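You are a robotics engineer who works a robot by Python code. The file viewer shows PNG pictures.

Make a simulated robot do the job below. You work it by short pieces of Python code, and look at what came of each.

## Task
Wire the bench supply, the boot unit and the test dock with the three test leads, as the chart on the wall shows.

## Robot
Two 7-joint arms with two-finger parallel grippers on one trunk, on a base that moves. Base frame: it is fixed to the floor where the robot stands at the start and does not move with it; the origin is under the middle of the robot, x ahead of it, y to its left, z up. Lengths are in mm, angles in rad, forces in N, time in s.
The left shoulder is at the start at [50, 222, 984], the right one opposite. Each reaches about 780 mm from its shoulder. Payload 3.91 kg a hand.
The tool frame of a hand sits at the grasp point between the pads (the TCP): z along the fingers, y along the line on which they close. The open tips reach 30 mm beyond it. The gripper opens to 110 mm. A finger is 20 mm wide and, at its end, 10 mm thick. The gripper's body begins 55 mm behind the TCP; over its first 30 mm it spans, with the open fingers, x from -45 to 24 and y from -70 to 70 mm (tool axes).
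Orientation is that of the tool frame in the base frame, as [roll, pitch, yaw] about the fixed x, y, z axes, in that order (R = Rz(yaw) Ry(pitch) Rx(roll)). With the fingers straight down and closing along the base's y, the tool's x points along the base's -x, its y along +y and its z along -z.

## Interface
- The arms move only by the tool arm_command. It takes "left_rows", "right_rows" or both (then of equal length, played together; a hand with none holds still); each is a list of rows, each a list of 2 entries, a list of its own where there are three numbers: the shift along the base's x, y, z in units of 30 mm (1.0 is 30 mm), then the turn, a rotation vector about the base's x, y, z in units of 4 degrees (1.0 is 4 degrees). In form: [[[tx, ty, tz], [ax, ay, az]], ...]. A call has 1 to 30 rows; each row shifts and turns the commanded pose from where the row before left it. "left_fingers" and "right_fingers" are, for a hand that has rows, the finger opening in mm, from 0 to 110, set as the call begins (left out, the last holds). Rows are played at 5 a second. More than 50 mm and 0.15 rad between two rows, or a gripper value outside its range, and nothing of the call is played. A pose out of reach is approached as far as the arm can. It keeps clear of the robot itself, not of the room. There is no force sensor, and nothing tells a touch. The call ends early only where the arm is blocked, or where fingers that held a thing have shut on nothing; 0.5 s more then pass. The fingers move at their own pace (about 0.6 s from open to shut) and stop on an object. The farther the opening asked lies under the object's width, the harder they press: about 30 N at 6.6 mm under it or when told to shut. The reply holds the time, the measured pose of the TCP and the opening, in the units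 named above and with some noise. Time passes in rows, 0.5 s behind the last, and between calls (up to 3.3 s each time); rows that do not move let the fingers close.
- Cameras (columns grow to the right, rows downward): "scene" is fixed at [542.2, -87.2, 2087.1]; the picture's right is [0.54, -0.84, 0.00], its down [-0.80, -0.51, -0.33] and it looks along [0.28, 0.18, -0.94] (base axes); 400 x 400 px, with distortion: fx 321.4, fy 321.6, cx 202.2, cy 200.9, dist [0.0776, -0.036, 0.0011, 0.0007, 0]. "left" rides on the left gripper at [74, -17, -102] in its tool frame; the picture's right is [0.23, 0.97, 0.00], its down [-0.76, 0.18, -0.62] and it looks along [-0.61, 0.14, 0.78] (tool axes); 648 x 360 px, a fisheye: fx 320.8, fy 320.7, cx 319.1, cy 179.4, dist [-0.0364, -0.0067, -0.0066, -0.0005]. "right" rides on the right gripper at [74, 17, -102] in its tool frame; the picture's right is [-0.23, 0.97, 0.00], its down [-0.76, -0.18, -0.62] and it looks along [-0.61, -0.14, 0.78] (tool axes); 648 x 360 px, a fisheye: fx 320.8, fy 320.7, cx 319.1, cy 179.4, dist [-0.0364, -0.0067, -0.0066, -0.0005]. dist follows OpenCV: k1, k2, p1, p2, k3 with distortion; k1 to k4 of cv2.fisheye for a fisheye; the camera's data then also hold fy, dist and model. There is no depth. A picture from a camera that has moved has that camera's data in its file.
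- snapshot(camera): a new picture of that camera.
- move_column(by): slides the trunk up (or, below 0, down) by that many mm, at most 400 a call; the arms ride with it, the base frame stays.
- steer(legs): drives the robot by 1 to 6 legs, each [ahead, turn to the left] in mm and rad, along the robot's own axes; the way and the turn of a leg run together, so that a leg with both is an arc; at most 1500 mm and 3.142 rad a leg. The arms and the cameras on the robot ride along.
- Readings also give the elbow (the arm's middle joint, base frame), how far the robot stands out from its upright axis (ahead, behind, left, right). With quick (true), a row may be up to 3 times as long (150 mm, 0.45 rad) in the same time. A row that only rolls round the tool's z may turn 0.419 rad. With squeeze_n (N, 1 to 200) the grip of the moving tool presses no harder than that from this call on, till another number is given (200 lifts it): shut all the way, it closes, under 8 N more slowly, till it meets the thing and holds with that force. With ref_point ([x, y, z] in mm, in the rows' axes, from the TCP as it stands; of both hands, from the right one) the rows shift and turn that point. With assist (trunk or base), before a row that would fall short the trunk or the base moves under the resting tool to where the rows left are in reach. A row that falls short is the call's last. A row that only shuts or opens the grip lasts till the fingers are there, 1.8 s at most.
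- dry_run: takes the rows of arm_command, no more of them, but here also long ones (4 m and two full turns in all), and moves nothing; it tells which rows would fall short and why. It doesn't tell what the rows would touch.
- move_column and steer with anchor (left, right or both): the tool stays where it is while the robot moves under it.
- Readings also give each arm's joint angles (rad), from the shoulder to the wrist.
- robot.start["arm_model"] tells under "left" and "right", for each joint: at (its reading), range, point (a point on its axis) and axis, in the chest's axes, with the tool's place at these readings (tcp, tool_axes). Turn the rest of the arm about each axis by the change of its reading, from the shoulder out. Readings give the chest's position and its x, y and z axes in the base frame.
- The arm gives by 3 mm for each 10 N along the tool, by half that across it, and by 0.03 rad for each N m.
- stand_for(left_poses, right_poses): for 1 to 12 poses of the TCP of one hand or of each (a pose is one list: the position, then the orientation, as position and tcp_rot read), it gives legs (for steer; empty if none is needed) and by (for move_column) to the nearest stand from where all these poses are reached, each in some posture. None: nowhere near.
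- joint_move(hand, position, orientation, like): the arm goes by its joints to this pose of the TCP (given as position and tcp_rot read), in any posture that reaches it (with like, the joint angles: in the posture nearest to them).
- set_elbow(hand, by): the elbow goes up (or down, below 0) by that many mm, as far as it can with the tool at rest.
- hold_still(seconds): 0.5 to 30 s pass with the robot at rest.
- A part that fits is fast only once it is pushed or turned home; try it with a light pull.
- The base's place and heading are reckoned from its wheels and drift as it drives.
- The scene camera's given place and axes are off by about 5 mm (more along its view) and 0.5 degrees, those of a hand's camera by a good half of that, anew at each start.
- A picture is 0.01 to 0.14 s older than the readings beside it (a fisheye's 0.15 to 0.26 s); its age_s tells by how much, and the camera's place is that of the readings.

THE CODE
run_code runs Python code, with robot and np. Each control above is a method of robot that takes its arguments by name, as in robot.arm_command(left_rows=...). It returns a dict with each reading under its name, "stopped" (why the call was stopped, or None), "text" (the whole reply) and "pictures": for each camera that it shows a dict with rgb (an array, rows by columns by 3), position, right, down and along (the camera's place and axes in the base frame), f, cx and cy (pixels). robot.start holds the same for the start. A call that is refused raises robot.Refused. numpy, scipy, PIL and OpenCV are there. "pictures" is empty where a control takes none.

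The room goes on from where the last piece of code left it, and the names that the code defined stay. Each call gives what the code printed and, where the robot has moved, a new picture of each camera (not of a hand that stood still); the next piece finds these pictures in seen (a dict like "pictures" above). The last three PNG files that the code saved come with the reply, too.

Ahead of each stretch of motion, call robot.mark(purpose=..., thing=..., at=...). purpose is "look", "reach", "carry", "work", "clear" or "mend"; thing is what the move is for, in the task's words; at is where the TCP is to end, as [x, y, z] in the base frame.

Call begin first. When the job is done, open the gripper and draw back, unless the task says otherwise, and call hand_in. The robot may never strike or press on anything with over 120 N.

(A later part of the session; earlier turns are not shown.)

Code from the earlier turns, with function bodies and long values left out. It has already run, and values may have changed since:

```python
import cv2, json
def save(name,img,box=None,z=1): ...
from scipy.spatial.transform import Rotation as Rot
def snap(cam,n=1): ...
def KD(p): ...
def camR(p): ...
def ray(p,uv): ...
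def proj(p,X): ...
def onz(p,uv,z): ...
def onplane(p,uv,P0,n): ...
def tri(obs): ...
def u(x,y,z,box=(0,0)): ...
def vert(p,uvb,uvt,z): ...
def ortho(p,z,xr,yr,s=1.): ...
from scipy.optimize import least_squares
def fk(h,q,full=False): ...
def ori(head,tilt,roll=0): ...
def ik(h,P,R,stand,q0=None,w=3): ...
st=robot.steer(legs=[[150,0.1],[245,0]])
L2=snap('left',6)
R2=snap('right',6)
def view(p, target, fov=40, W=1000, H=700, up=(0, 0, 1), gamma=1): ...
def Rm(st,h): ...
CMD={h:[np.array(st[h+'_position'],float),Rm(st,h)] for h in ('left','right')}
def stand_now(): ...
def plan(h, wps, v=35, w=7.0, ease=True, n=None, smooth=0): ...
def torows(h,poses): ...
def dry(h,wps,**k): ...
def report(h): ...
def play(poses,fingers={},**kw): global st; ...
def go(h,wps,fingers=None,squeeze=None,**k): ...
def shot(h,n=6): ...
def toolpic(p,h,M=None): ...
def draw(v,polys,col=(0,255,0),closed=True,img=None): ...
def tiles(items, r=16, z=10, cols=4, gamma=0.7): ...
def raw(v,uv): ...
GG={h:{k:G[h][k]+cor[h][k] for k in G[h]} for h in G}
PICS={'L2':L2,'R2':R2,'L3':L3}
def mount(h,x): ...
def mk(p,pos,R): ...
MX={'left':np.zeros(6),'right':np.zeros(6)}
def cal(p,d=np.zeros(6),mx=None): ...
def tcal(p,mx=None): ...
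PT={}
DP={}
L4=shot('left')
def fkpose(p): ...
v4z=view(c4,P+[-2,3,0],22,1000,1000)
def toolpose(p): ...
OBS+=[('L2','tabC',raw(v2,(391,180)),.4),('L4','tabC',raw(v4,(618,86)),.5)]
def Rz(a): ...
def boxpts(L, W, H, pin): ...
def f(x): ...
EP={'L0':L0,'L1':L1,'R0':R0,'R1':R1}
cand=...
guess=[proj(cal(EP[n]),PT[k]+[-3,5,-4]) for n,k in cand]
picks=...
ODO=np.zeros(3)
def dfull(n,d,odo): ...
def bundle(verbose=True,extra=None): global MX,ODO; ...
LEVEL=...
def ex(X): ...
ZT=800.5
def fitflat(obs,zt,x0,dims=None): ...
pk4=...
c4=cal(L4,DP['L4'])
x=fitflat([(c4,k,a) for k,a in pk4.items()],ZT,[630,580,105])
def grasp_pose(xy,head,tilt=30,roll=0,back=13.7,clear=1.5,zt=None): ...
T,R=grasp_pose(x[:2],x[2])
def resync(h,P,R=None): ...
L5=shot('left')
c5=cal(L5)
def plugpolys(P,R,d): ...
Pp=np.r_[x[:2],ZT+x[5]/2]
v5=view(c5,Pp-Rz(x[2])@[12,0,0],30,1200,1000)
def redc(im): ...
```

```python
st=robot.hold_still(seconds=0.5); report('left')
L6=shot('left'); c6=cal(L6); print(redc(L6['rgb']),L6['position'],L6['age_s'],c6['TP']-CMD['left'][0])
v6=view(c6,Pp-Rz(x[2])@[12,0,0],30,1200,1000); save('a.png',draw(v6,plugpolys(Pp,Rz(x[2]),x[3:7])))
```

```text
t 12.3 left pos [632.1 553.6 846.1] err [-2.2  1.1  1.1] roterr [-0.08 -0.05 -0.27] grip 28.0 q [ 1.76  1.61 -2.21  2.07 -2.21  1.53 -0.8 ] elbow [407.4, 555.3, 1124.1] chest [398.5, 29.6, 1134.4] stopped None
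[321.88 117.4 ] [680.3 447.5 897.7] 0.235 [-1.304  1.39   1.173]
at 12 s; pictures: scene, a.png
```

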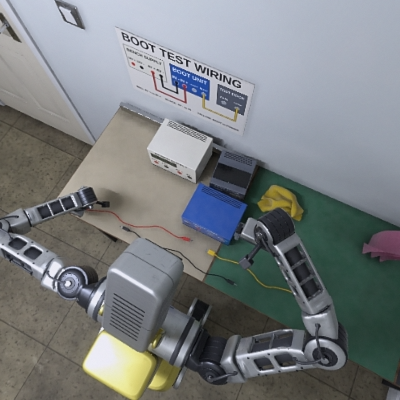

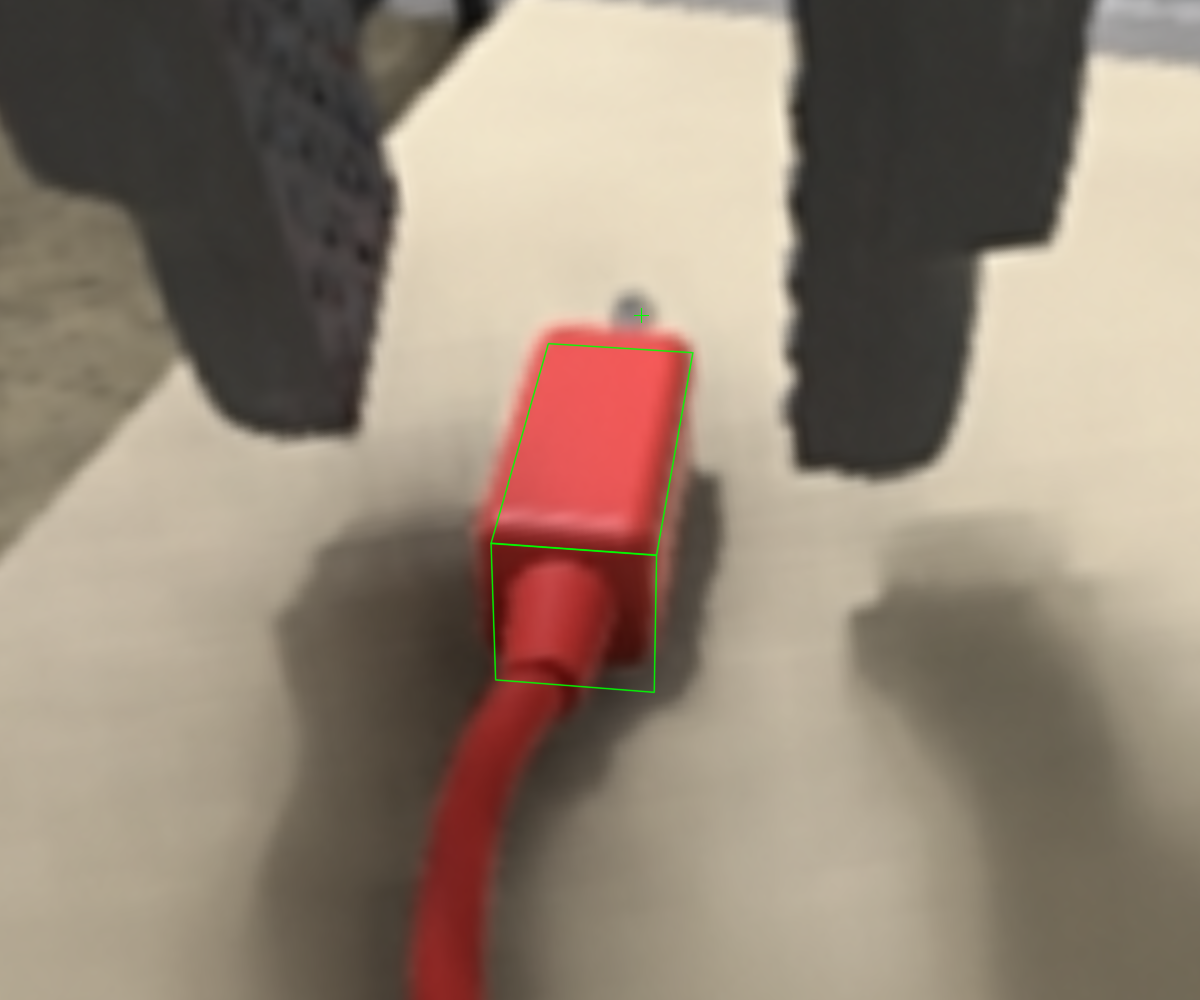

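```python
for n in ('L3','L4'): PICS.pop(n)
OBS=[o for o in OBS if o[0] in PICS]
PICS['L6']=L6
pk6={k:raw(v6,a) for k,a in dict(TFL=(541,323),TFR=(689,332),TBL=(476,524),TBR=(652,535),pin=(633,296),BBR=(646,668)).items()}
for k in ['TFL','TFR','TBL','TBR','pin']: OBS.append(('L6','r'+k,pk6[k],.7))
g=proj(c6,PT['tabC']); save('a.png',tiles([(L6,g,'tabC')],cols=1,gamma=1)); print(g)
LEVEL=[['12+','12-','4+','4-'],['IN-','IN+','CH','BOOT'],['supTFL','supTFR','supTBL'],['bootTFR','bootTBL','bootTBR'],['rTFL','rTFR','rTBL','rTBR']]
OBS.append(('L6','tabC',raw(v6,(515,-7)),.5)); print(OBS[-1])
bundle(['tabC','rTFL','rTFR','rTBL','rTBR','rpin','4+','4-','12+','IN+','IN-','BOOT','bootBFL','bootBFR','bootTFR','supTFL'],ex)
c6=cal(L6,DP['L6'])
x=fitflat([(c6,k,a) for k,a in pk6.items()],ZT,[630,580,105])
```

```text
[322.922 185.512]
('L6', 'tabC', array([322.827, 185.876]), 0.5)
cost 30.327165338934776 103 {'left': array([ 2.706, -0.75 ,  0.684, -0.177,  0.247,  0.315]), 'right': array([-2.131,  0.515, -1.744,  0.164, -0.258, -0.198])} odo [ 3.443  3.788 -0.128]
L2 [-0.08  0.48  0.31  0.05  0.01  0.04]
R2 [-0.21  0.14  0.11  0.06  0.01 -0.01]
L0 [-0.23  0.21  0.11  0.03  0.01  0.04]
L1 [ 0.15 -0.39 -0.05 -0.05 -0.01 -0.04]
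R0 [ 0.08 -0.14 -0.07 -0.02  0.   -0.03]
R1 [ 0.01  0.31  0.14  0.06 -0.01  0.03]
L6 [ 0.29 -0.71 -0.65  0.01  0.01  0.  ]
12+ [957.9 395.  844.5] [1.8 2.2 3. ] [('L2', 0.2), ('R2', 0.2), ('R0', 0.1), ('R1', 0.2)]
4+ [969.2 284.4 844.5] [1.8 1.7 3. ] [('L2', 0.1), ('R2', 0.2)]
4- [973.6 237.  844.5] [1.8 1.5 3. ] [('L2', 0.2), ('R2', 0.2)]
BOOT [816.6 -16.6 841.2] [1.2 1.  2.6] [('L2', 1.0), ('R2', 0.4), ('L1', 0.1)]
IN+ [807.2  89.1 841.3] [1.2 0.9 2.5] [('L2', 0.2), ('R2', 0.2), ('L1', 0.2)]
IN- [802.7 135.3 841.3] [1.2 1.  2.5] [('L2', 0.2), ('R2', 0.5), ('L1', 0.1)]
bootBFL [800.8 161.  800.3] [2.1 1.5 4.1] [('L2', 0.3), ('R2', 0.8), ('L1', 0.3)]
bootBFR [820.1 -46.4 800.8] [2.  1.3 3.7] [('L2', 0.9), ('R2', 0.7), ('L1', 0.2), ('R1', 0.2)]
bootTFR [820.2 -44.4 898.8] [1.2 0.9 2.5] [('L2', 0.2), ('R2', 0.4), ('L1', 0.9)]
rTBL [629.1 549.6 814.6] [1.2 2.1 2. ] [('L2', 0.6), ('L6', 0.4)]
rTBR [640.  552.8 814.6] [1.1 2.1 2. ] [('L2', 0.4), ('L6', 0.3)]
rTFL [622.4 574.9 814.6] [1.3 2.5 2. ] [('L2', 0.4), ('L6', 0.4)]
rTFR [633.2 577.8 814.6] [1.2 2.5 2. ] [('L2', 0.3), ('L6', 0.4)]
rpin [624.2 589.4 810.1] [1.2 2.5 2. ] [('L2', 0.5), ('L1', 0.3), ('L0', 0.3), ('L6', 0.4)]
supTFL [956.3 423.1 940.7] [2.1 2.5 3. ] [('L2', 0.4), ('R2', 0.5)]
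tabC [580.1 663.8 802.1] [1.4 2.5 1.8] [('L2', 0.3), ('L0', 0.2), ('L1', 0.1), ('R1', 0.1), ('L6', 0.3)]
fit [625.494 581.78  105.216  27.145  11.425  10.933  14.891] res [ 0.3  0.1  0.1  0.  -0.2  0.   0.3 -0.1 -0.3 -0.1 -0.3 -0. ]
at 12 s; pictures: a.png
```

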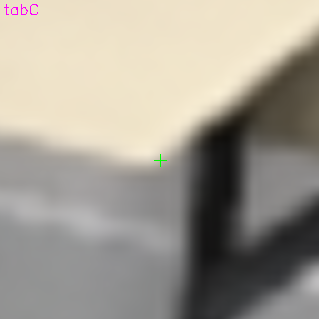

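```python
ZT=802.
x=fitflat([(c6,k,a) for k,a in pk6.items()],ZT,[630,580,105])
T,R=grasp_pose(x[:2],x[2],back=13.2,clear=1.2)
resync('left',c6['TP'],c6['TR'])
print(T-CMD['left'][0])
def go(h,wps,fingers=None,squeeze=None,rest=0,**k):
    ps=plan(h,wps,**k)
    return play({h:ps+[ps[-1]]*rest},{h:fingers},**({'squeeze_n':squeeze} if squeeze else {}))
def grip(h,w,squeeze=None,n=1):
    return play({h:[tuple(CMD[h])]*n},{h:w},**({'squeeze_n':squeeze} if squeeze else {}))
robot.mark(purpose='reach',thing='red test lead',at=T.tolist())
go('left',[(T,R)],n=2)
grip('left',0)
L7=shot('left'); t7=tcal(L7)
UP30=ori(0,30).T@[0,0,1]
v7=view(t7,(0,0,30),28,1200,1000,up=UP30,gamma=.8); save('a.png',v7['rgb'])
```

```text
fit [626.374 579.607 105.216  26.714  11.244  10.759  14.655] res [ 0.3  0.1  0.1  0.  -0.2  0.   0.3 -0.1 -0.3 -0.1 -0.3 -0. ]
[  0.495  -0.741 -11.325]
t 13.0 left pos [632.8 553.7 833.8] err [-1.   1.3 -0.4] roterr [-0.08 -0.05 -0.12] grip 28.0 q [ 1.73  1.59 -2.23  2.05 -2.22  1.5  -0.77] elbow [414.3, 554.8, 1123.6] chest [398.6, 29.6, 1134.4] stopped None
t 13.6 left pos [632.7 553.7 833.8] err [-1.1  1.3 -0.4] roterr [-0.08 -0.05 -0.12] grip 11.0 q [ 1.73  1.59 -2.23  2.05 -2.22  1.5  -0.77] elbow [414.3, 554.8, 1123.6] chest [398.6, 29.6, 1134.4] stopped None
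at 14 s; pictures: scene, left, a.png
```

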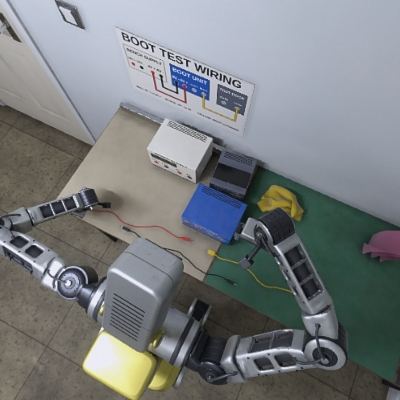

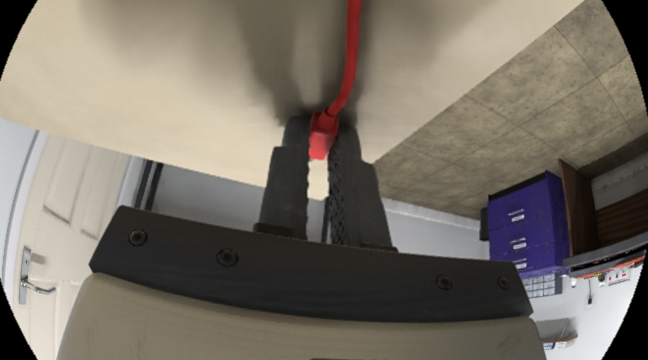

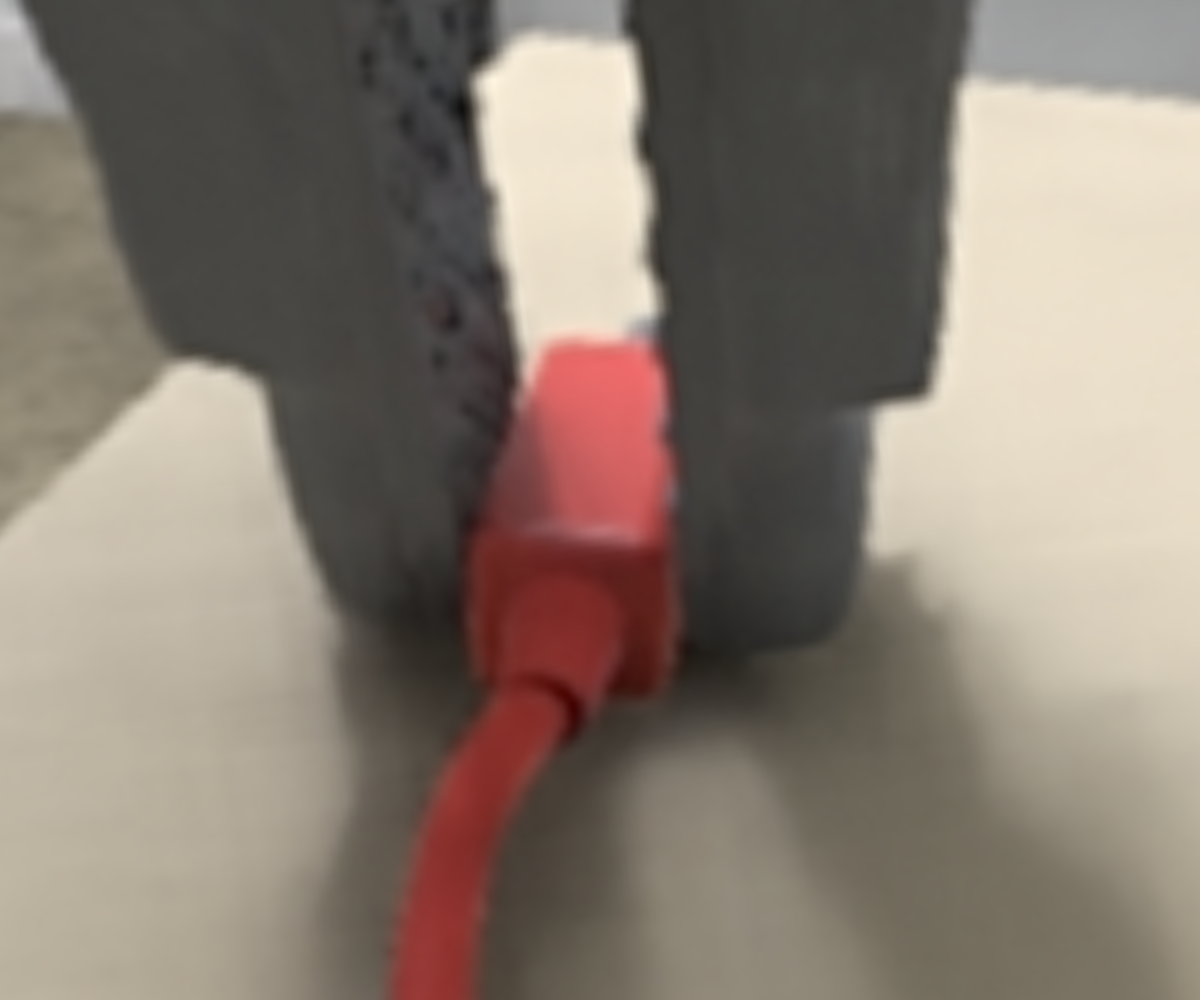

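```python
c7=cal(L7); print('grasp tool pose',c7['TP'],L7['tcp'])
DB=(27.5,11.8,11.8,15.)
# plug frame in the tool frame (origin: centre of the body's front face)
HOLD={'left':[ori(0,30).T@(np.array([13.2,0,-0.2]))+[0,0,30],ori(0,30).T]}
def tool_for(h,P,head,pitch=0,roll=0):
    Rp=Rot.from_euler('ZYX',[head,pitch,roll],degrees=True).as_matrix(); R=Rp@HOLD[h][1].T
    return np.array(P,float)-R@HOLD[h][0],R
S=PT['4+'].copy(); S[2]=843
w1=tool_for('left',(640,572,850),100); w2=tool_for('left',(760,460,905),58); w3=tool_for('left',S+Rz(5)@[-110,45,62],15)
robot.mark(purpose='carry',thing='red test lead',at=w3[0].tolist())
go('left',[w1,w2,w3],smooth=1.2,rest=2,v=32)
L8=shot('left'); c8=cal(L8)
v8=view(c8,S+[0,10,0],85,1600,1000); save('a.png',draw(v8,[[PT[k]] for k in ['12+','12-','4+','4-','supTFL','supTFR','bootTBL']]))
```

```text
grasp tool pose [633.26  553.829 834.096] [632.7 553.7 833.8]
t 17.2 left pos [824.5 313.4 928.8] err [-4.   1.1 -2.4] roterr [ 0.08 -0.    0.03] grip 11.0 q [ 1.75  1.04 -1.92  2.17 -2.14  1.24 -1.71] elbow [568.0, 517.0, 1157.9] chest [398.5, 29.7, 1134.4] stopped None
at 17 s; pictures: scene, left, a.png
```

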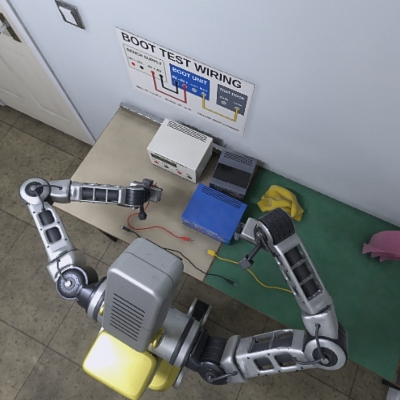

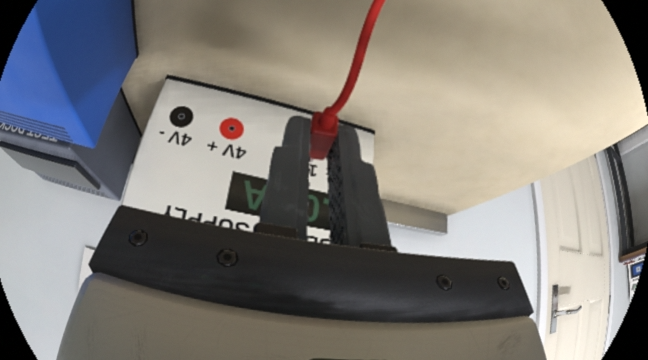

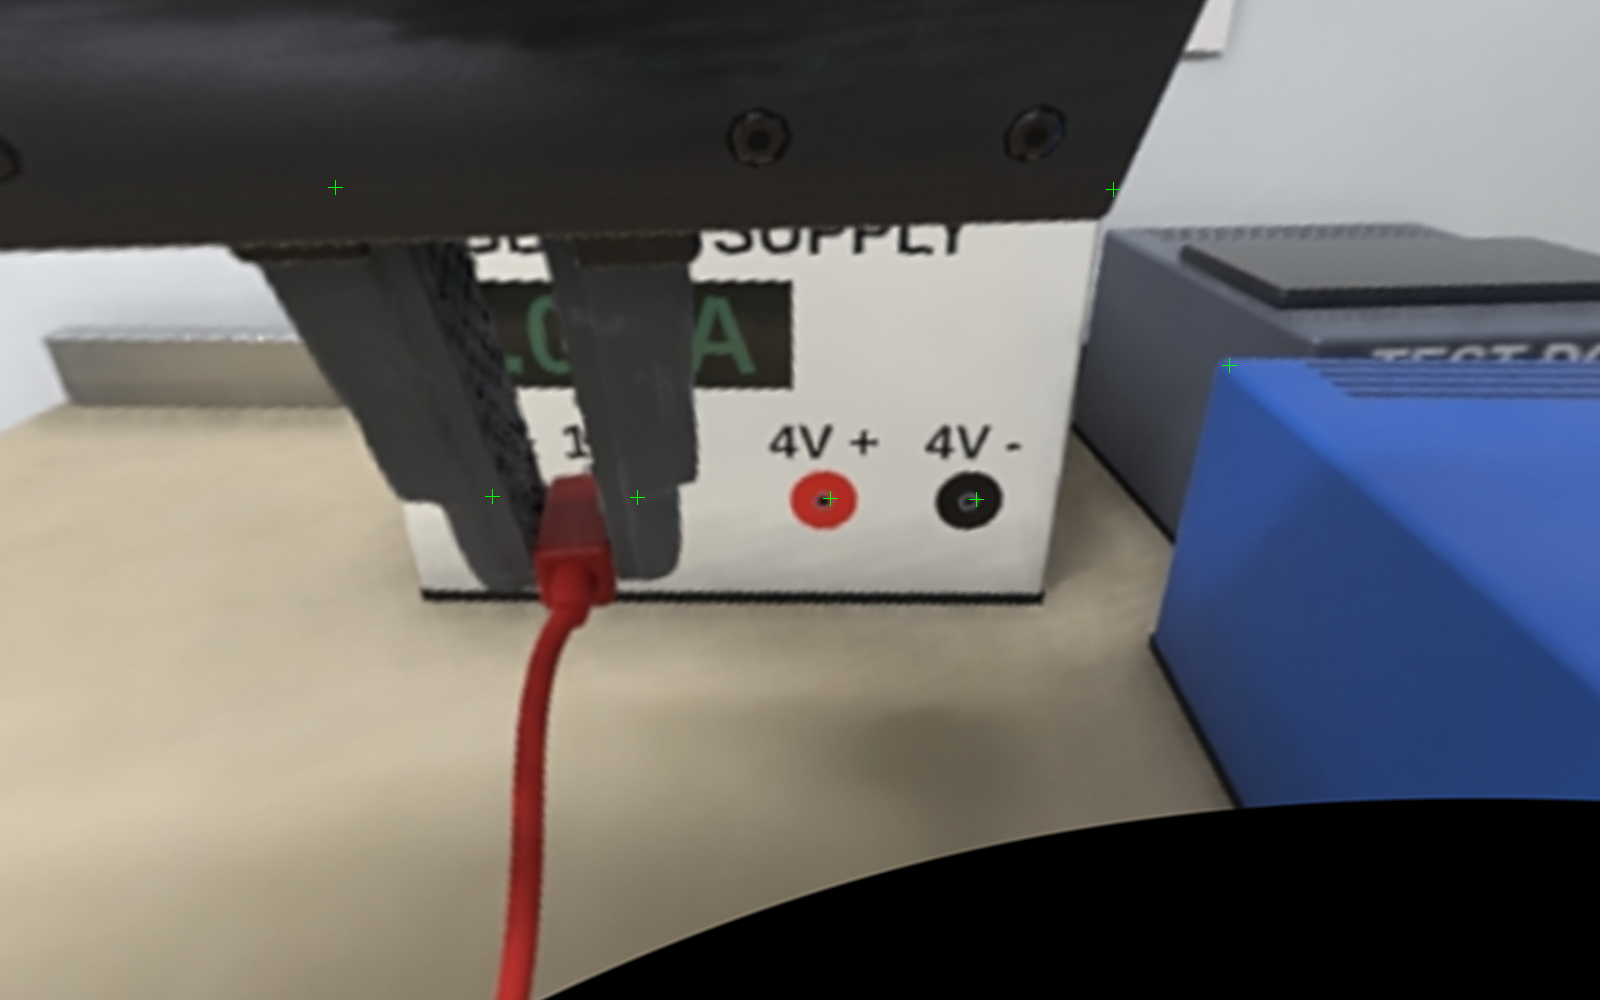

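```python
from scipy.ndimage import map_coordinates, gaussian_filter1d
def seg(a,b,n=20,f0=.06,f1=.94):
    a=np.array(a,float);b=np.array(b,float); t=np.linspace(f0,f1,n)[:,None]
    return a+t*(b-a),np.tile((b-a)/np.linalg.norm(b-a),(n,1))
def circ(c,r,n=36,a0=0,a1=360):
    a=np.radians(np.linspace(a0,a1,n,endpoint=False))
    return np.array(c,float)+r*np.c_[0*a,np.cos(a),np.sin(a)],np.c_[0*a,-np.sin(a),np.cos(a)]
def cat(cs,P=np.zeros(3),R=np.eye(3)):
    return np.vstack([c[0] for c in cs])@R.T+P,np.vstack([c[1] for c in cs])@R.T
def findedges(p,X,Tn,rng,mask=None,thr=6):
    uv=proj(p,X); t=proj(p,X+.1*Tn)-uv; t/=np.linalg.norm(t,axis=1)[:,None]+1e-12; nrm=np.c_[-t[:,1],t[:,0]]
    s=np.arange(-rng-2,rng+2.01,.1); Q=uv[:,None]+s[None,:,None]*nrm[:,None]
    prof=np.stack([map_coordinates(p['rgb'][...,c],[Q[...,1],Q[...,0]],order=3,mode='nearest') for c in range(3)],-1)
    g=gaussian_filter1d(prof,4,axis=1,order=1)*10
    lum=g@[.3,.59,.11]; g=np.sqrt(lum**2+.15*((g-lum[...,None])**2).sum(-1))
    inn=np.where(abs(s)<=rng+1e-6)[0]; j=g[:,inn].argmax(1); ok=(j>0)&(j<len(inn)-1)&(g[:,inn].max(1)>thr)
    E=uv+s[inn][j][:,None]*nrm
    ok&=(uv[:,0]>3)&(uv[:,0]<644)&(uv[:,1]>3)&(uv[:,1]<356)&(np.hypot(uv[:,0]-324,uv[:,1]-180)<328)
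    if mask is not None: ok&=~mask[np.clip(uv[:,1].round().astype(int),0,359),np.clip(uv[:,0].round().astype(int),0,647)]
    return E,nrm,ok
def edgefit(pics,model,x0,masks=None,prior=None,rngs=(3,2,1.2),thr=6,quiet=False):
    x=np.array(x0,float); masks=masks or [None]*len(pics)
    for rng in rngs:
        M=[findedges(p,*model(x,i),rng,masks[i],thr) for i,p in enumerate(pics)]
        def f(x):
            r=[(((proj(p,model(x,i)[0])-M[i][0])*M[i][1]).sum(1)[M[i][2]])/.25 for i,p in enumerate(pics)]
            if prior is not None: r.append((x-x0)/prior)
            return np.concatenate(r)
        s=least_squares(f,x,loss='cauchy',f_scale=1.5,max_nfev=40); x=s.x
    sd=np.sqrt(np.diag(np.linalg.pinv(s.jac.T@s.jac)))
    if not quiet: print('x',x.round(2),'\nsd',sd.round(2),'n',[m[2].sum() for m in M],'med res',np.median(abs(s.fun))*.25)
    return x,M
def showfit(v,X,M=None):
    im=np.clip(v['rgb'],0,255).astype(np.uint8).copy()
    front=(X-v['position'])@v['along']>5
    for i,q in enumerate(proj(v,X)):
        if front[i] and np.all(abs(q)<1e4): cv2.circle(im,(int(round(q[0])),int(round(q[1]))),2,(0,255,0) if M is None or M[2][i] else (255,0,255),-1)
    return im
def handmask(p,cable=None,plug=True):
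    t=tcal(p); m=np.zeros((360,648),np.uint8); w=p['w']/2
    def box(xr,yr,zr):
        pts=[(a,b,c) for a in xr for b in np.linspace(*yr,7) for c in np.linspace(*zr,5)]
        cv2.fillConvexPoly(m,cv2.convexHull(proj(t,pts).round().astype(np.int32)),1)
    for s in (1,-1):
        box((-10,10),(s*w,s*(w+11)),(5,30)); box((-10,10),(s*w,s*(w+16.5)),(-55,7))
    for y in np.arange(-56,56,4): box((0,24),(y,y+4),(-75,-52))
    m[285:,90:560]=1
    if plug: box((-14,20),(-w,w),(16,38))
    im=p['rgb']
    if cable is not None: cv2.polylines(m,[np.array(cable,np.int32)],False,1,14)
    return cv2.dilate(m,np.ones((5,5),np.uint8))>0
def supcurves(g):
    sp,r,zb,yr,yl,dy,dz0,dz1,y12,zt=g
    return [circ((0,0,0),r),circ((0,-sp,0),r),circ((0,y12,0),r),circ((0,y12-sp,0),r),seg((0,yr,zb),(0,yl,zb),60,.02,.98),seg((0,yr,zb),(0,yr,20),15),seg((0,yl,zb),(0,yl,20),12),
            seg((0,dy,dz0),(0,dy,dz1),12),seg((0,dy,dz0),(0,120,dz0),30),seg((0,dy,dz1),(0,120,dz1),30),seg((0,yr,zt),(0,yl,zt),40,.03,.97)]
S=PT['4+'];hd=6.
n=Rz(hd)@[1,0,0]
S8=onplane(v8,np.array([823.5,499.5]),S,n)
for k,a in dict(m=(969,500),r=(857,500),bl=(421,590),br=(1043,593),tb=(1043,604),d0=(793,389),d1=(793,281)).items(): print(k,Rz(hd).T@(onplane(v8,np.array(a),S,n)-S8))
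```

```text
m [  0.    -47.582   0.063]
r [  0.    -10.973  -0.129]
bl [  0.    139.922 -36.591]
br [  0.    -76.538 -36.41 ]
tb [ -0.    -77.147 -41.035]
d0 [ 0.     9.846 38.451]
d1 [ 0.     9.72  71.609]
at 17 s; pictures: none, as the robot has not moved
```

```python
def pert(p,X,Tn,d):
    # the same as moving the hand by d
    R=Rot.from_rotvec(np.radians(d[3:])).as_matrix(); return (X-p['TP']-d[:3])@R+p['TP'],Tn@R
cab=[(330,112),(345,95),(358,55),(378,0)]
def unitfit(pics,curves,pose,g,gs,masks,ps=.8,rs=.1,**k):
    ng=len(g)
    def model(x,i):
        return pert(pics[i],*cat(curves(x[4:4+ng]),x[:3],Rz(x[3])),x[4+ng+6*i:10+ng+6*i])
    x,M=edgefit(pics,model,np.r_[pose,g,np.zeros(6*len(pics))],masks,np.r_[20,20,20,10,gs,np.tile([ps]*3+[rs]*3,len(pics))],**k)
    return x,M,model
c2=cal(L2,DP['L2']);cr2=cal(R2,DP['R2'])
g0=[47.5,11,-36.5,-76.5,140,9.8,38.5,71.6,111,96]
xs,M,mod=unitfit([c8,c2,cr2],supcurves,np.r_[S8,6],g0,[3]*10,[handmask(L8,cab),None,None],rngs=(2,1.5,1.2))
v=view(c8,S,70,1400,800); save('a.png',showfit(v,mod(xs,0)[0],M[0]))
t8=tcal(L8); v8p=view(t8,(0,0,30),18,1000,1000,up=UP30,gamma=.8); save('b.png',draw(v8p,plugpolys(*HOLD['left'],DB)))
v7p=view(t7,(0,0,30),18,1000,1000,up=UP30,gamma=.8); save('c.png',draw(v7p,plugpolys(*HOLD['left'],DB)))
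```

```text
x [967.58 285.63 841.69   5.9   47.85  10.65 -36.33 -76.15 140.23  10.04  39.35  72.53 111.58  95.15  -2.88  -0.93  -0.97   0.06  -0.02  -0.12   0.15
  -0.     0.43   0.1    0.34   0.03   0.3    0.95   0.22  -0.08   0.29   0.01] 
sd [1.54 1.21 2.25 0.09 0.23 0.06 0.19 0.36 0.67 0.13 0.22 0.35 0.52 0.48 1.1  1.12 1.69 0.08 0.1  0.13 0.74 0.73 0.8  0.11 0.09 0.08 0.78 1.55 0.74
 0.09 0.1  0.07] n [np.int64(162), np.int64(341), np.int64(326)] med res 0.11090115460954186
at 17 s; pictures: a.png, b.png, c.png
```

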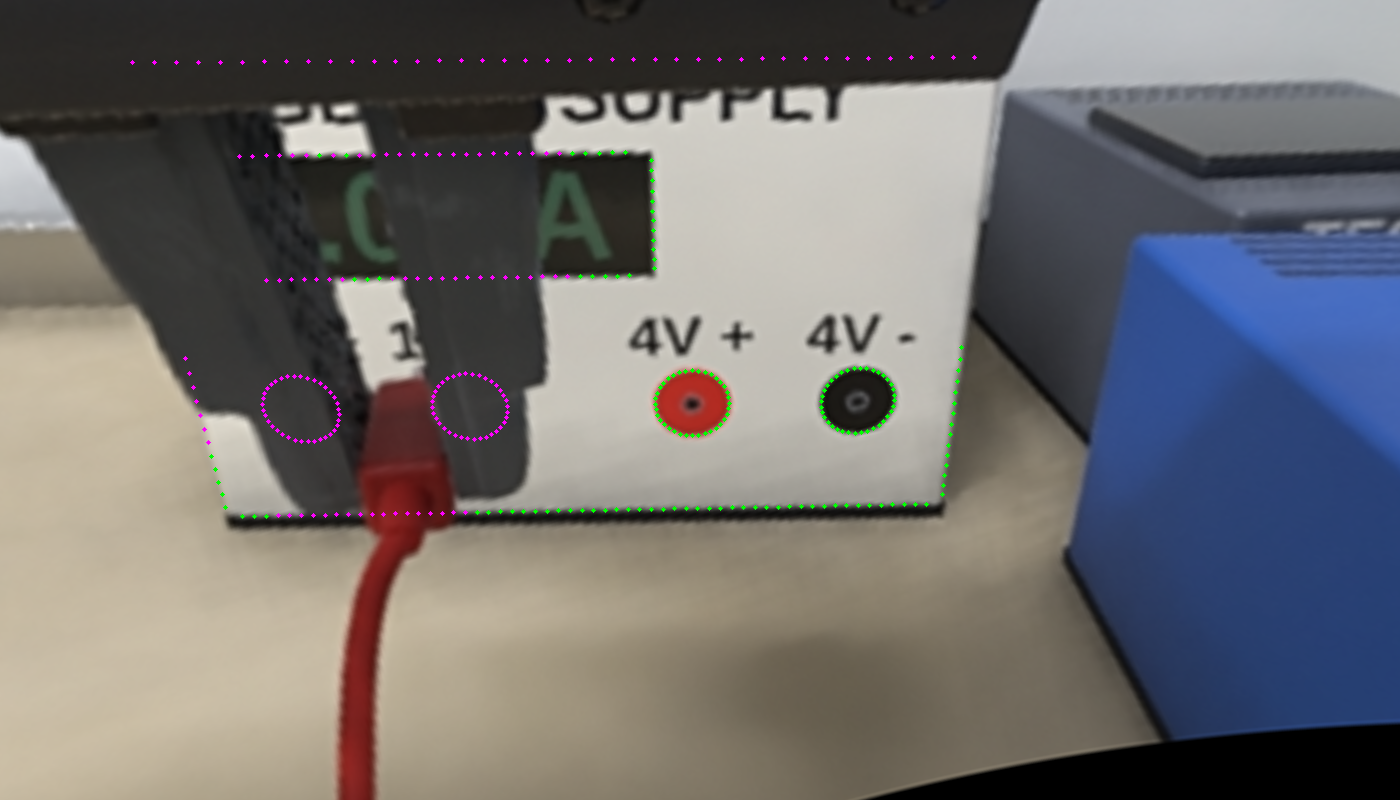

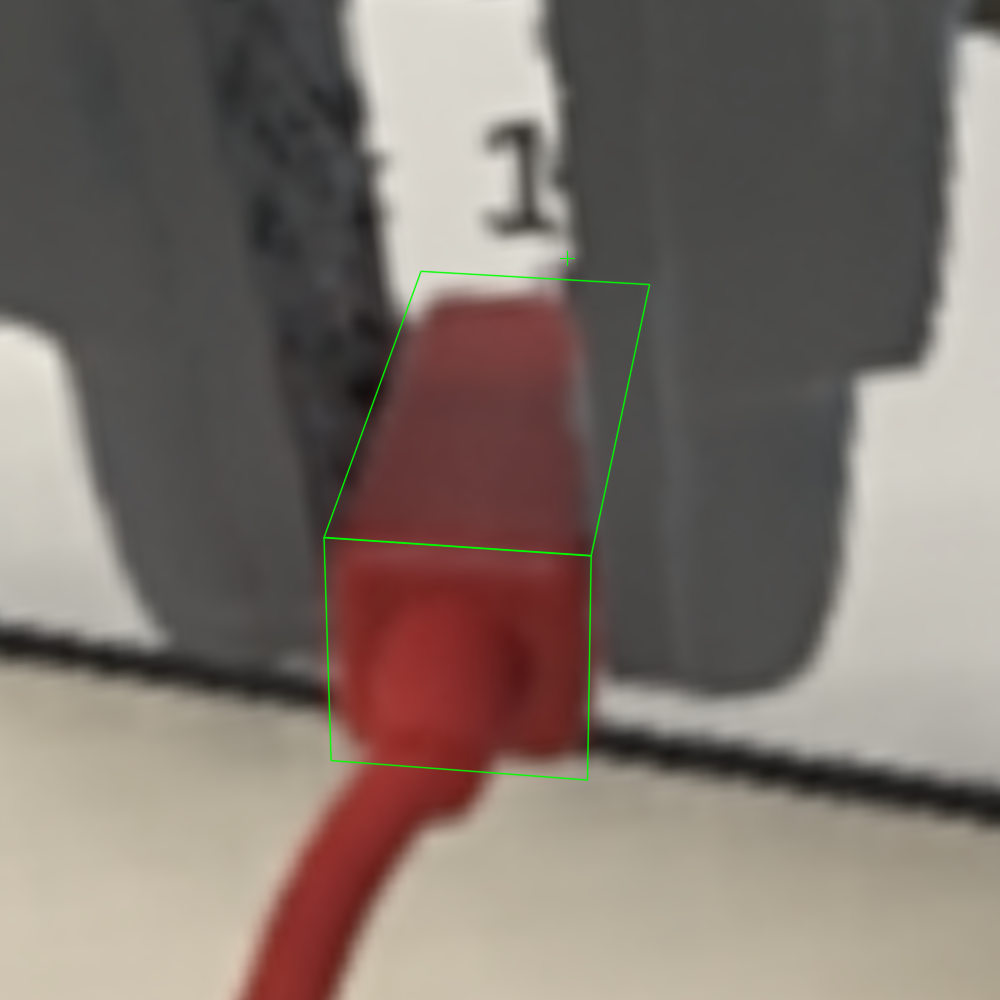

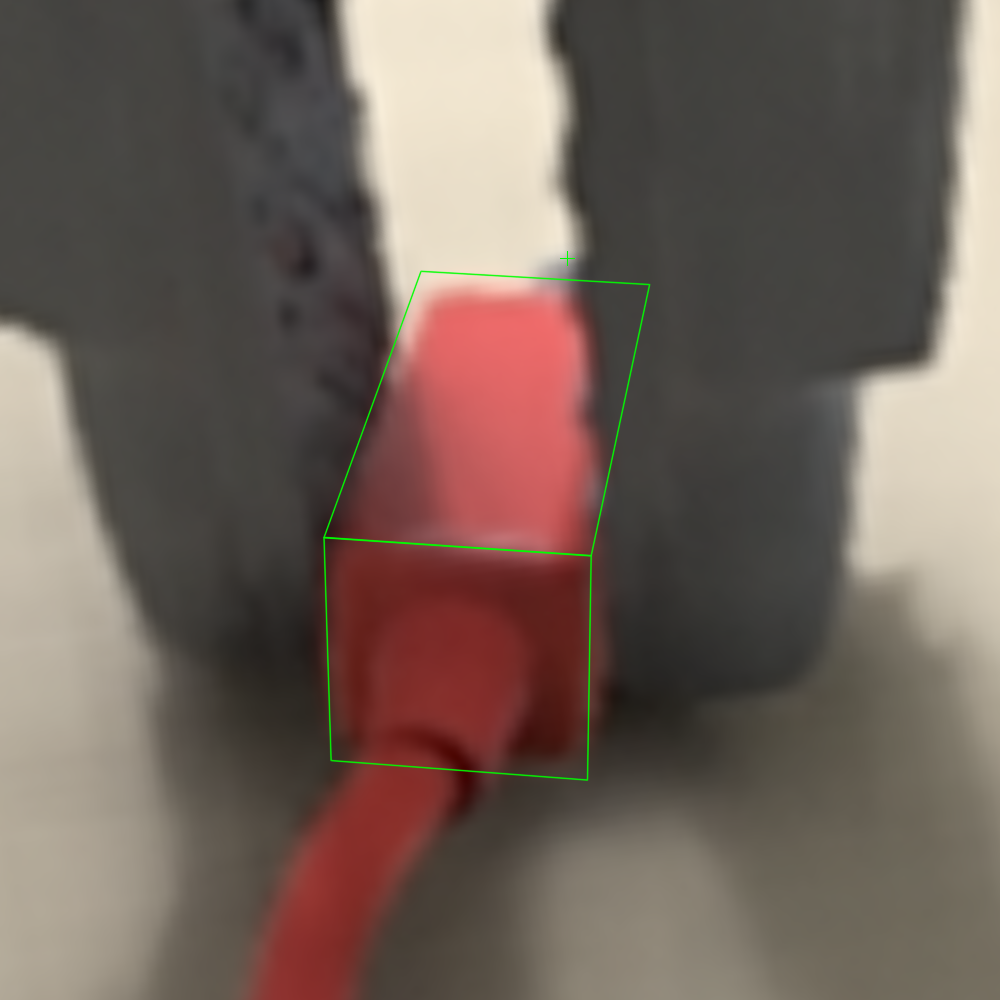

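```python
S=xs[:3]-xs[14:17]; HS=5.9; print(S)
resync('left',c8['TP'],c8['TR'])
w=tool_for('left',S+Rz(HS)@[-32,9,33],HS)
robot.mark(purpose='carry',thing='red test lead',at=w[0].tolist())
go('left',[w],rest=2,v=28)
L9=shot('left'); c9=cal(L9); print(c9['TP']-CMD['left'][0])
v9=view(c9,S,90,1600,900); save('a.png',showfit(v9,cat(supcurves(xs[4:14]),S,Rz(HS))[0]))
```

```text
[970.462 286.568 842.654]
t 19.0 left pos [908.6 290.5 902.4] err [-1.1  1.2  0.6] roterr [-0.08 -0.03  0.16] grip 11.0 q [ 1.65  0.84 -1.9   1.82 -2.09  1.04 -1.95] elbow [624.5, 480.6, 1148.1] chest [398.7, 29.5, 1134.4] stopped None
[-0.686  0.195  0.853]
at 19 s; pictures: scene, left, a.png
```

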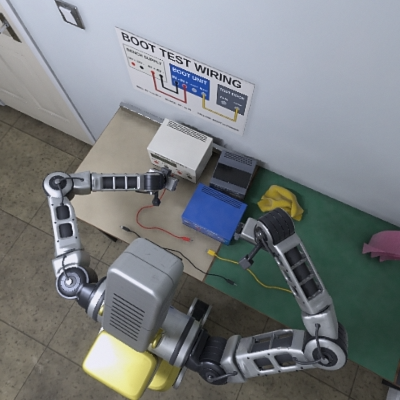

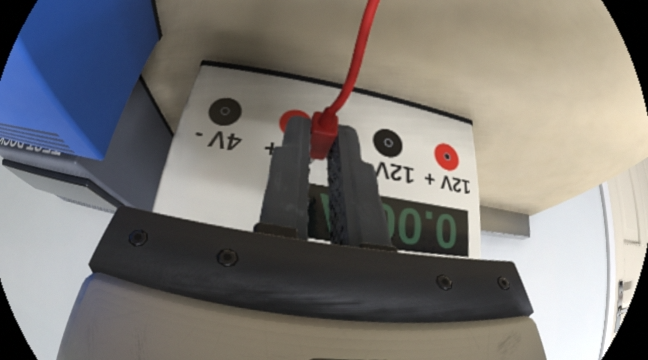

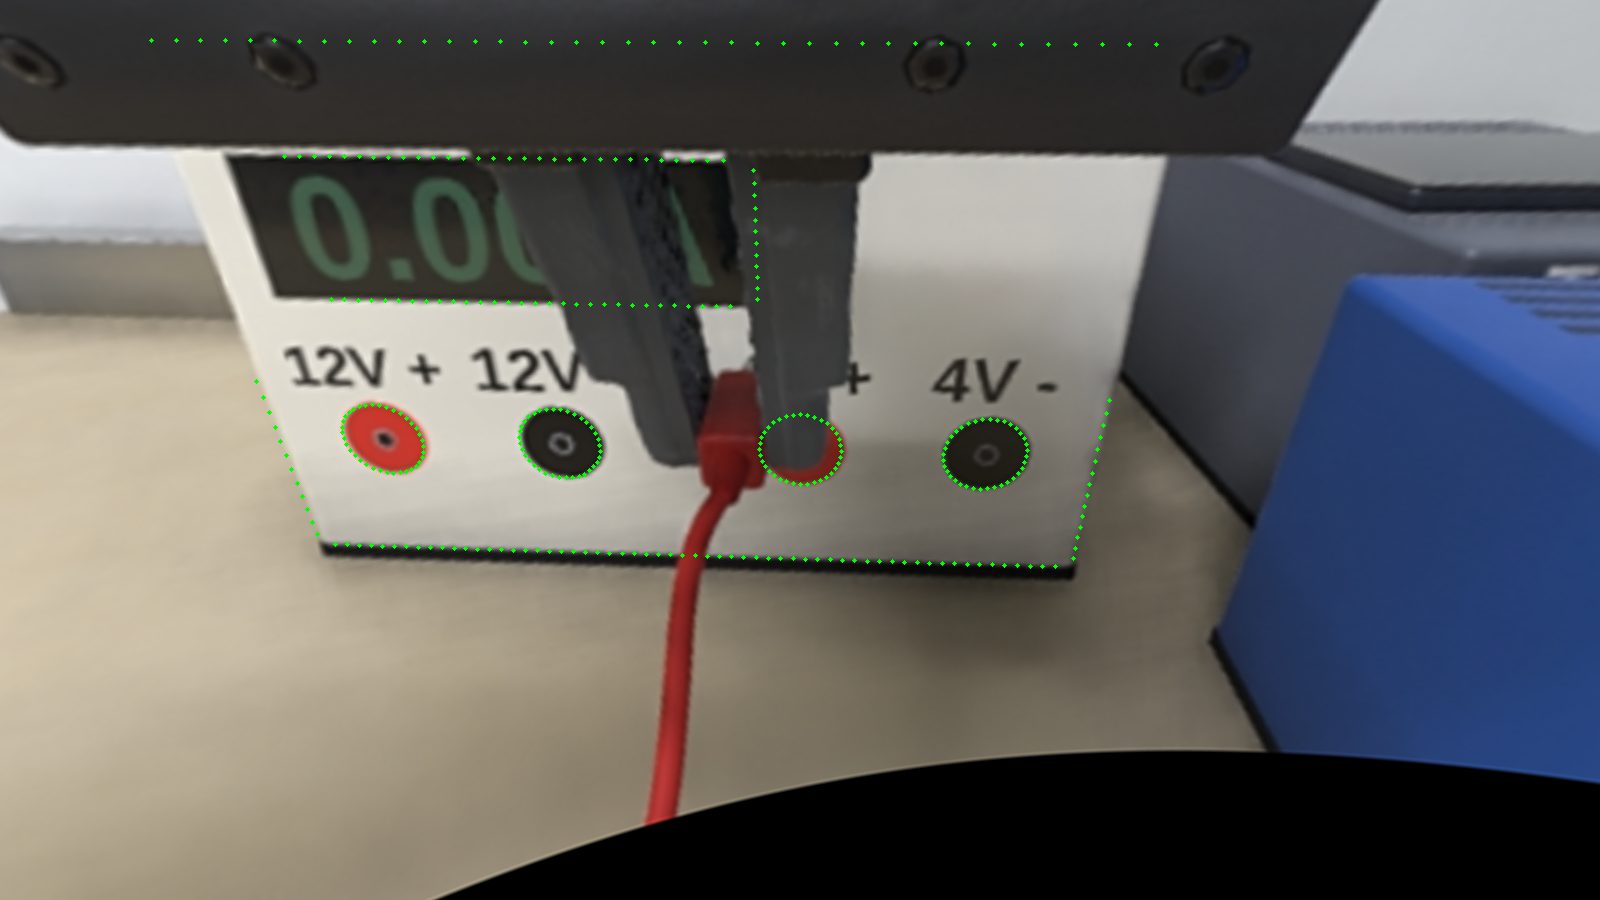

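```python
def edgefit(pics,model,x0,masks=None,prior=None,rngs=(3,2,1.2),thr=6,quiet=False):
    x=np.array(x0,float); masks=masks or [None]*len(pics)
    for rng in rngs:
        M=[findedges(p,*model(x,i),rng,masks[i],thr) for i,p in enumerate(pics)]
        def f(x):
            r=np.concatenate([(((proj(p,model(x,i)[0])-M[i][0])*M[i][1]).sum(1)[M[i][2]])/.35 for i,p in enumerate(pics)])
            r=np.sign(r)*np.sqrt(np.log1p(r*r))
            return r if prior is None else np.r_[r,(x-x0)/prior]
        s=least_squares(f,x,max_nfev=40); x=s.x
    sd=np.sqrt(np.diag(np.linalg.pinv(s.jac.T@s.jac)))
    if not quiet: print('x',x.round(2),'\nsd',sd.round(2),'n',[int(m[2].sum()) for m in M],'med res',round(np.median(abs(s.fun))*.35,2))
    return x,M
xs2,M,mod=unitfit([c9,c8],supcurves,np.r_[S,HS],xs[4:14],[1]*10,[handmask(L9,[(330,112),(345,95),(356,55),(373,0)]),handmask(L8,cab)],rngs=(2,1.2),rs=.2)
xs3,M,mod=unitfit([c9,c8,c2,cr2],supcurves,np.r_[S,HS],xs[4:14],[3]*10,[handmask(L9,[(330,112),(345,95),(356,55),(373,0)]),handmask(L8,cab),None,None],rngs=(2,1.2),rs=.2)
```

```text
x [971.3  286.35 842.21   6.09  47.96  10.91 -36.7  -76.15 140.3   10.1   39.23  72.52 111.8   95.15  -0.44   0.34  -0.06  -0.15  -0.05   0.01   0.44
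  -0.34   0.06  -0.04   0.13  -0.03] 
sd [1.12 0.64 0.81 0.17 0.22 0.05 0.18 0.35 0.62 0.17 0.19 0.35 0.5  1.   0.62 0.6  0.6  0.07 0.15 0.16 0.62 0.61 0.6  0.09 0.16 0.15] n [224, 162] med res 0.11
x [969.85 285.76 842.35   5.91  47.78  10.81 -36.46 -75.91 139.93  10.15  39.12  72.22 111.47  94.71  -1.35  -0.03  -0.43  -0.11  -0.16  -0.12  -0.07
  -0.48  -0.36  -0.03   0.09  -0.18   0.83   0.11   0.28   0.11   0.14   0.     0.58   0.4    0.51  -0.06   0.08  -0.01] 
sd [0.68 0.58 0.74 0.11 0.12 0.03 0.11 0.19 0.34 0.13 0.12 0.2  0.26 0.28 0.53 0.56 0.58 0.07 0.14 0.12 0.56 0.55 0.56 0.08 0.16 0.12 0.65 0.68 0.66
 0.09 0.08 0.11 0.72 0.72 0.72 0.07 0.09 0.09] n [224, 162, 341, 325] med res 0.12
at 19 s; pictures: none, as the robot has not moved
```

```python
S=np.array([971.4,285.9,842.6]);HS=6.0; GS=(xs2[4:14]+xs3[4:14])/2
resync('left',c9['TP'],c9['TR'])
w=tool_for('left',S+Rz(HS)@[-19.5,0,0],HS)
robot.mark(purpose='carry',thing='red test lead',at=w[0].tolist())
go('left',[w],rest=2,v=20)
L10=shot('left'); c10=cal(L10); print(c10['TP']-CMD['left'][0])
def locate(c,curves,pose,g,mask,**k):
    x,M,mod=unitfit([c],curves,pose,g,[.01]*len(g),[mask],ps=.01,rs=.15,quiet=True,**k)
    d=x[-6:]; Rd=Rot.from_rotvec(np.radians(d[3:])).as_matrix()
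    P=(x[:3]-c['TP']-d[:3])@Rd+c['TP']; R=Rd.T@Rz(x[3])
    print('unit at',P.round(2),'heading %.2f'%x[3],'rot',d[3:].round(2),'n',M[0][2].sum())
    return P,R,mod(x,0)[0],M[0]
def rel(c,P,R,pin=14):
    h=c['h']; F=c['TP']+c['TR']@HOLD[h][0]; Rp=c['TR']@HOLD[h][1]
    e=R.T@(F-P); print('face rel',e.round(2),'tip rel',(R.T@(F+Rp[:,0]*pin-P)).round(2),'yaw,pitch,roll',Rot.from_matrix(R.T@Rp).as_euler('ZYX',degrees=True).round(2)); return e
P,R,X,M=locate(c10,supcurves,np.r_[S,HS],GS,handmask(L10,cab)); e=rel(c10,P,R)
v=view(c10,S,70,1400,900); save('a.png',draw(v,[[P]],(0,255,255),img=showfit(v,X,M)))
```

```text
t 20.0 left pos [922.6 281.7 867.3] err [-1.4  0.8 -1.5] roterr [-0.08 -0.03  0.06] grip 11.0 q [ 1.6   0.76 -1.94  1.71 -2.13  0.97 -1.92] elbow [640.0, 464.7, 1131.7] chest [398.9, 29.5, 1133.0] stopped None
[ 0.588  0.714 -1.177]
unit at [970.84 286.05 842.48] heading 5.86 rot [-0.01  0.19  0.  ] n 181
face rel [-18.3    0.36  -0.99] tip rel [-4.3   0.4  -1.04] yaw,pitch,roll [ 0.14  0.19 -0.08]
at 20 s; pictures: scene, left, a.png
```

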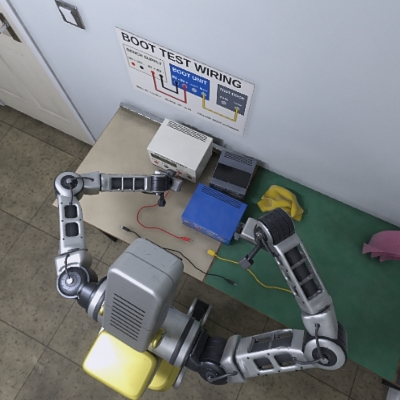

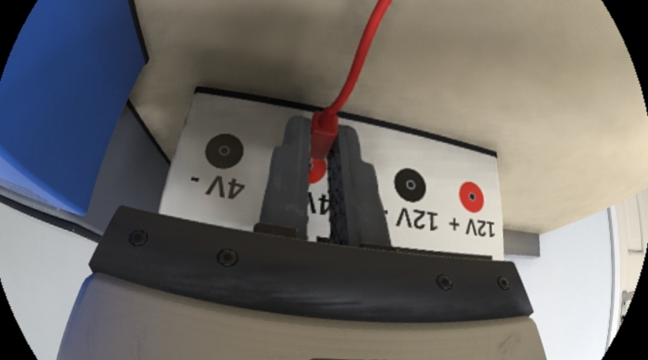

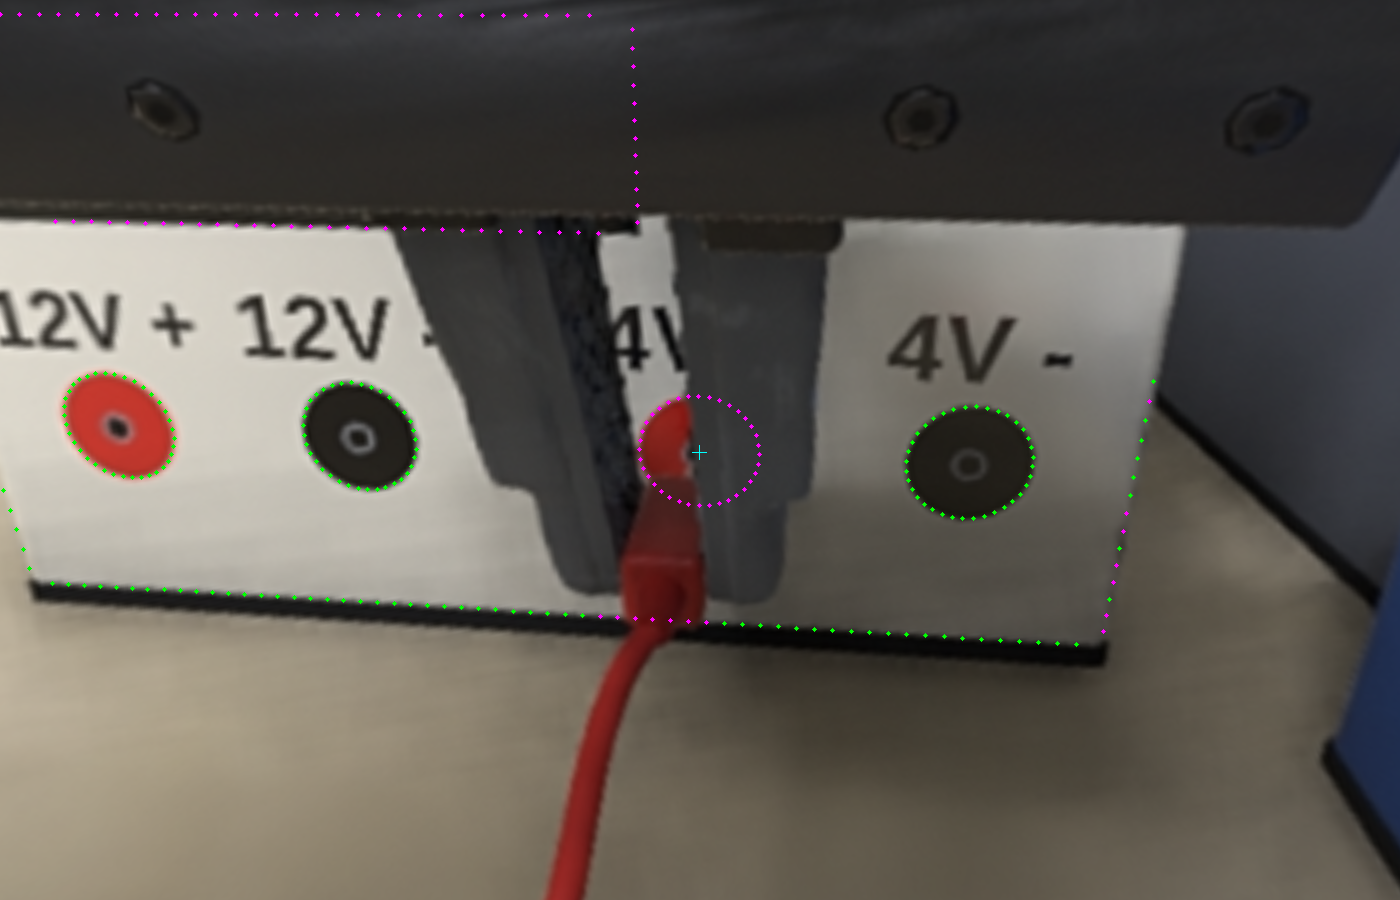

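```python
def nudge(h,R,steps,rest=0,**k):
    P0,R0=CMD[h]; ps=[(P0+R@np.array(s,float),R0) for s in steps]
    return play({h:ps+[ps[-1]]*rest},**k)
robot.mark(purpose='work',thing='red test lead',at=(CMD['left'][0]+Rz(HS)@[20,0,1]).tolist())
nudge('left',Rz(HS),[(2,-.15,1.0),(4.5,-.15,1.0),(7,-.15,1.0),(9.5,-.15,1.0)],rest=1)
L11=shot('left'); c11=cal(L11); print(c11['TP']-CMD['left'][0])
P,R,X,M=locate(c11,supcurves,np.r_[S,HS],GS,handmask(L11,cab)); e=rel(c11,P,R)
def plugview(p,fov=20,W=700,up=None):
    v=view(tcal(p),(-2,0,30),fov,W,W,up=HOLD[p['h']][1][:,2] if up is None else up,gamma=.75); return draw(v,plugpolys(*HOLD[p['h']],DB))
save('a.png',np.hstack([plugview(L10),plugview(L11)]))
```

```text
t 21.2 left pos [931.9 282.6 870.5] err [-1.5  0.8  0.7] roterr [-0.02 -0.02  0.1 ] grip 11.0 q [ 1.6   0.74 -1.94  1.67 -2.1   0.96 -1.95] elbow [642.3, 461.6, 1131.1] chest [398.6, 29.5, 1133.1] stopped None
[-0.25   0.148  0.323]
unit at [971.92 286.27 843.22] heading 5.82 rot [-0.03  0.16  0.  ] n 185
face rel [-10.77  -0.31   0.76] tip rel [ 3.23 -0.26  0.73] yaw,pitch,roll [ 0.21  0.12 -0.01]
at 21 s; pictures: scene, left, a.png
```

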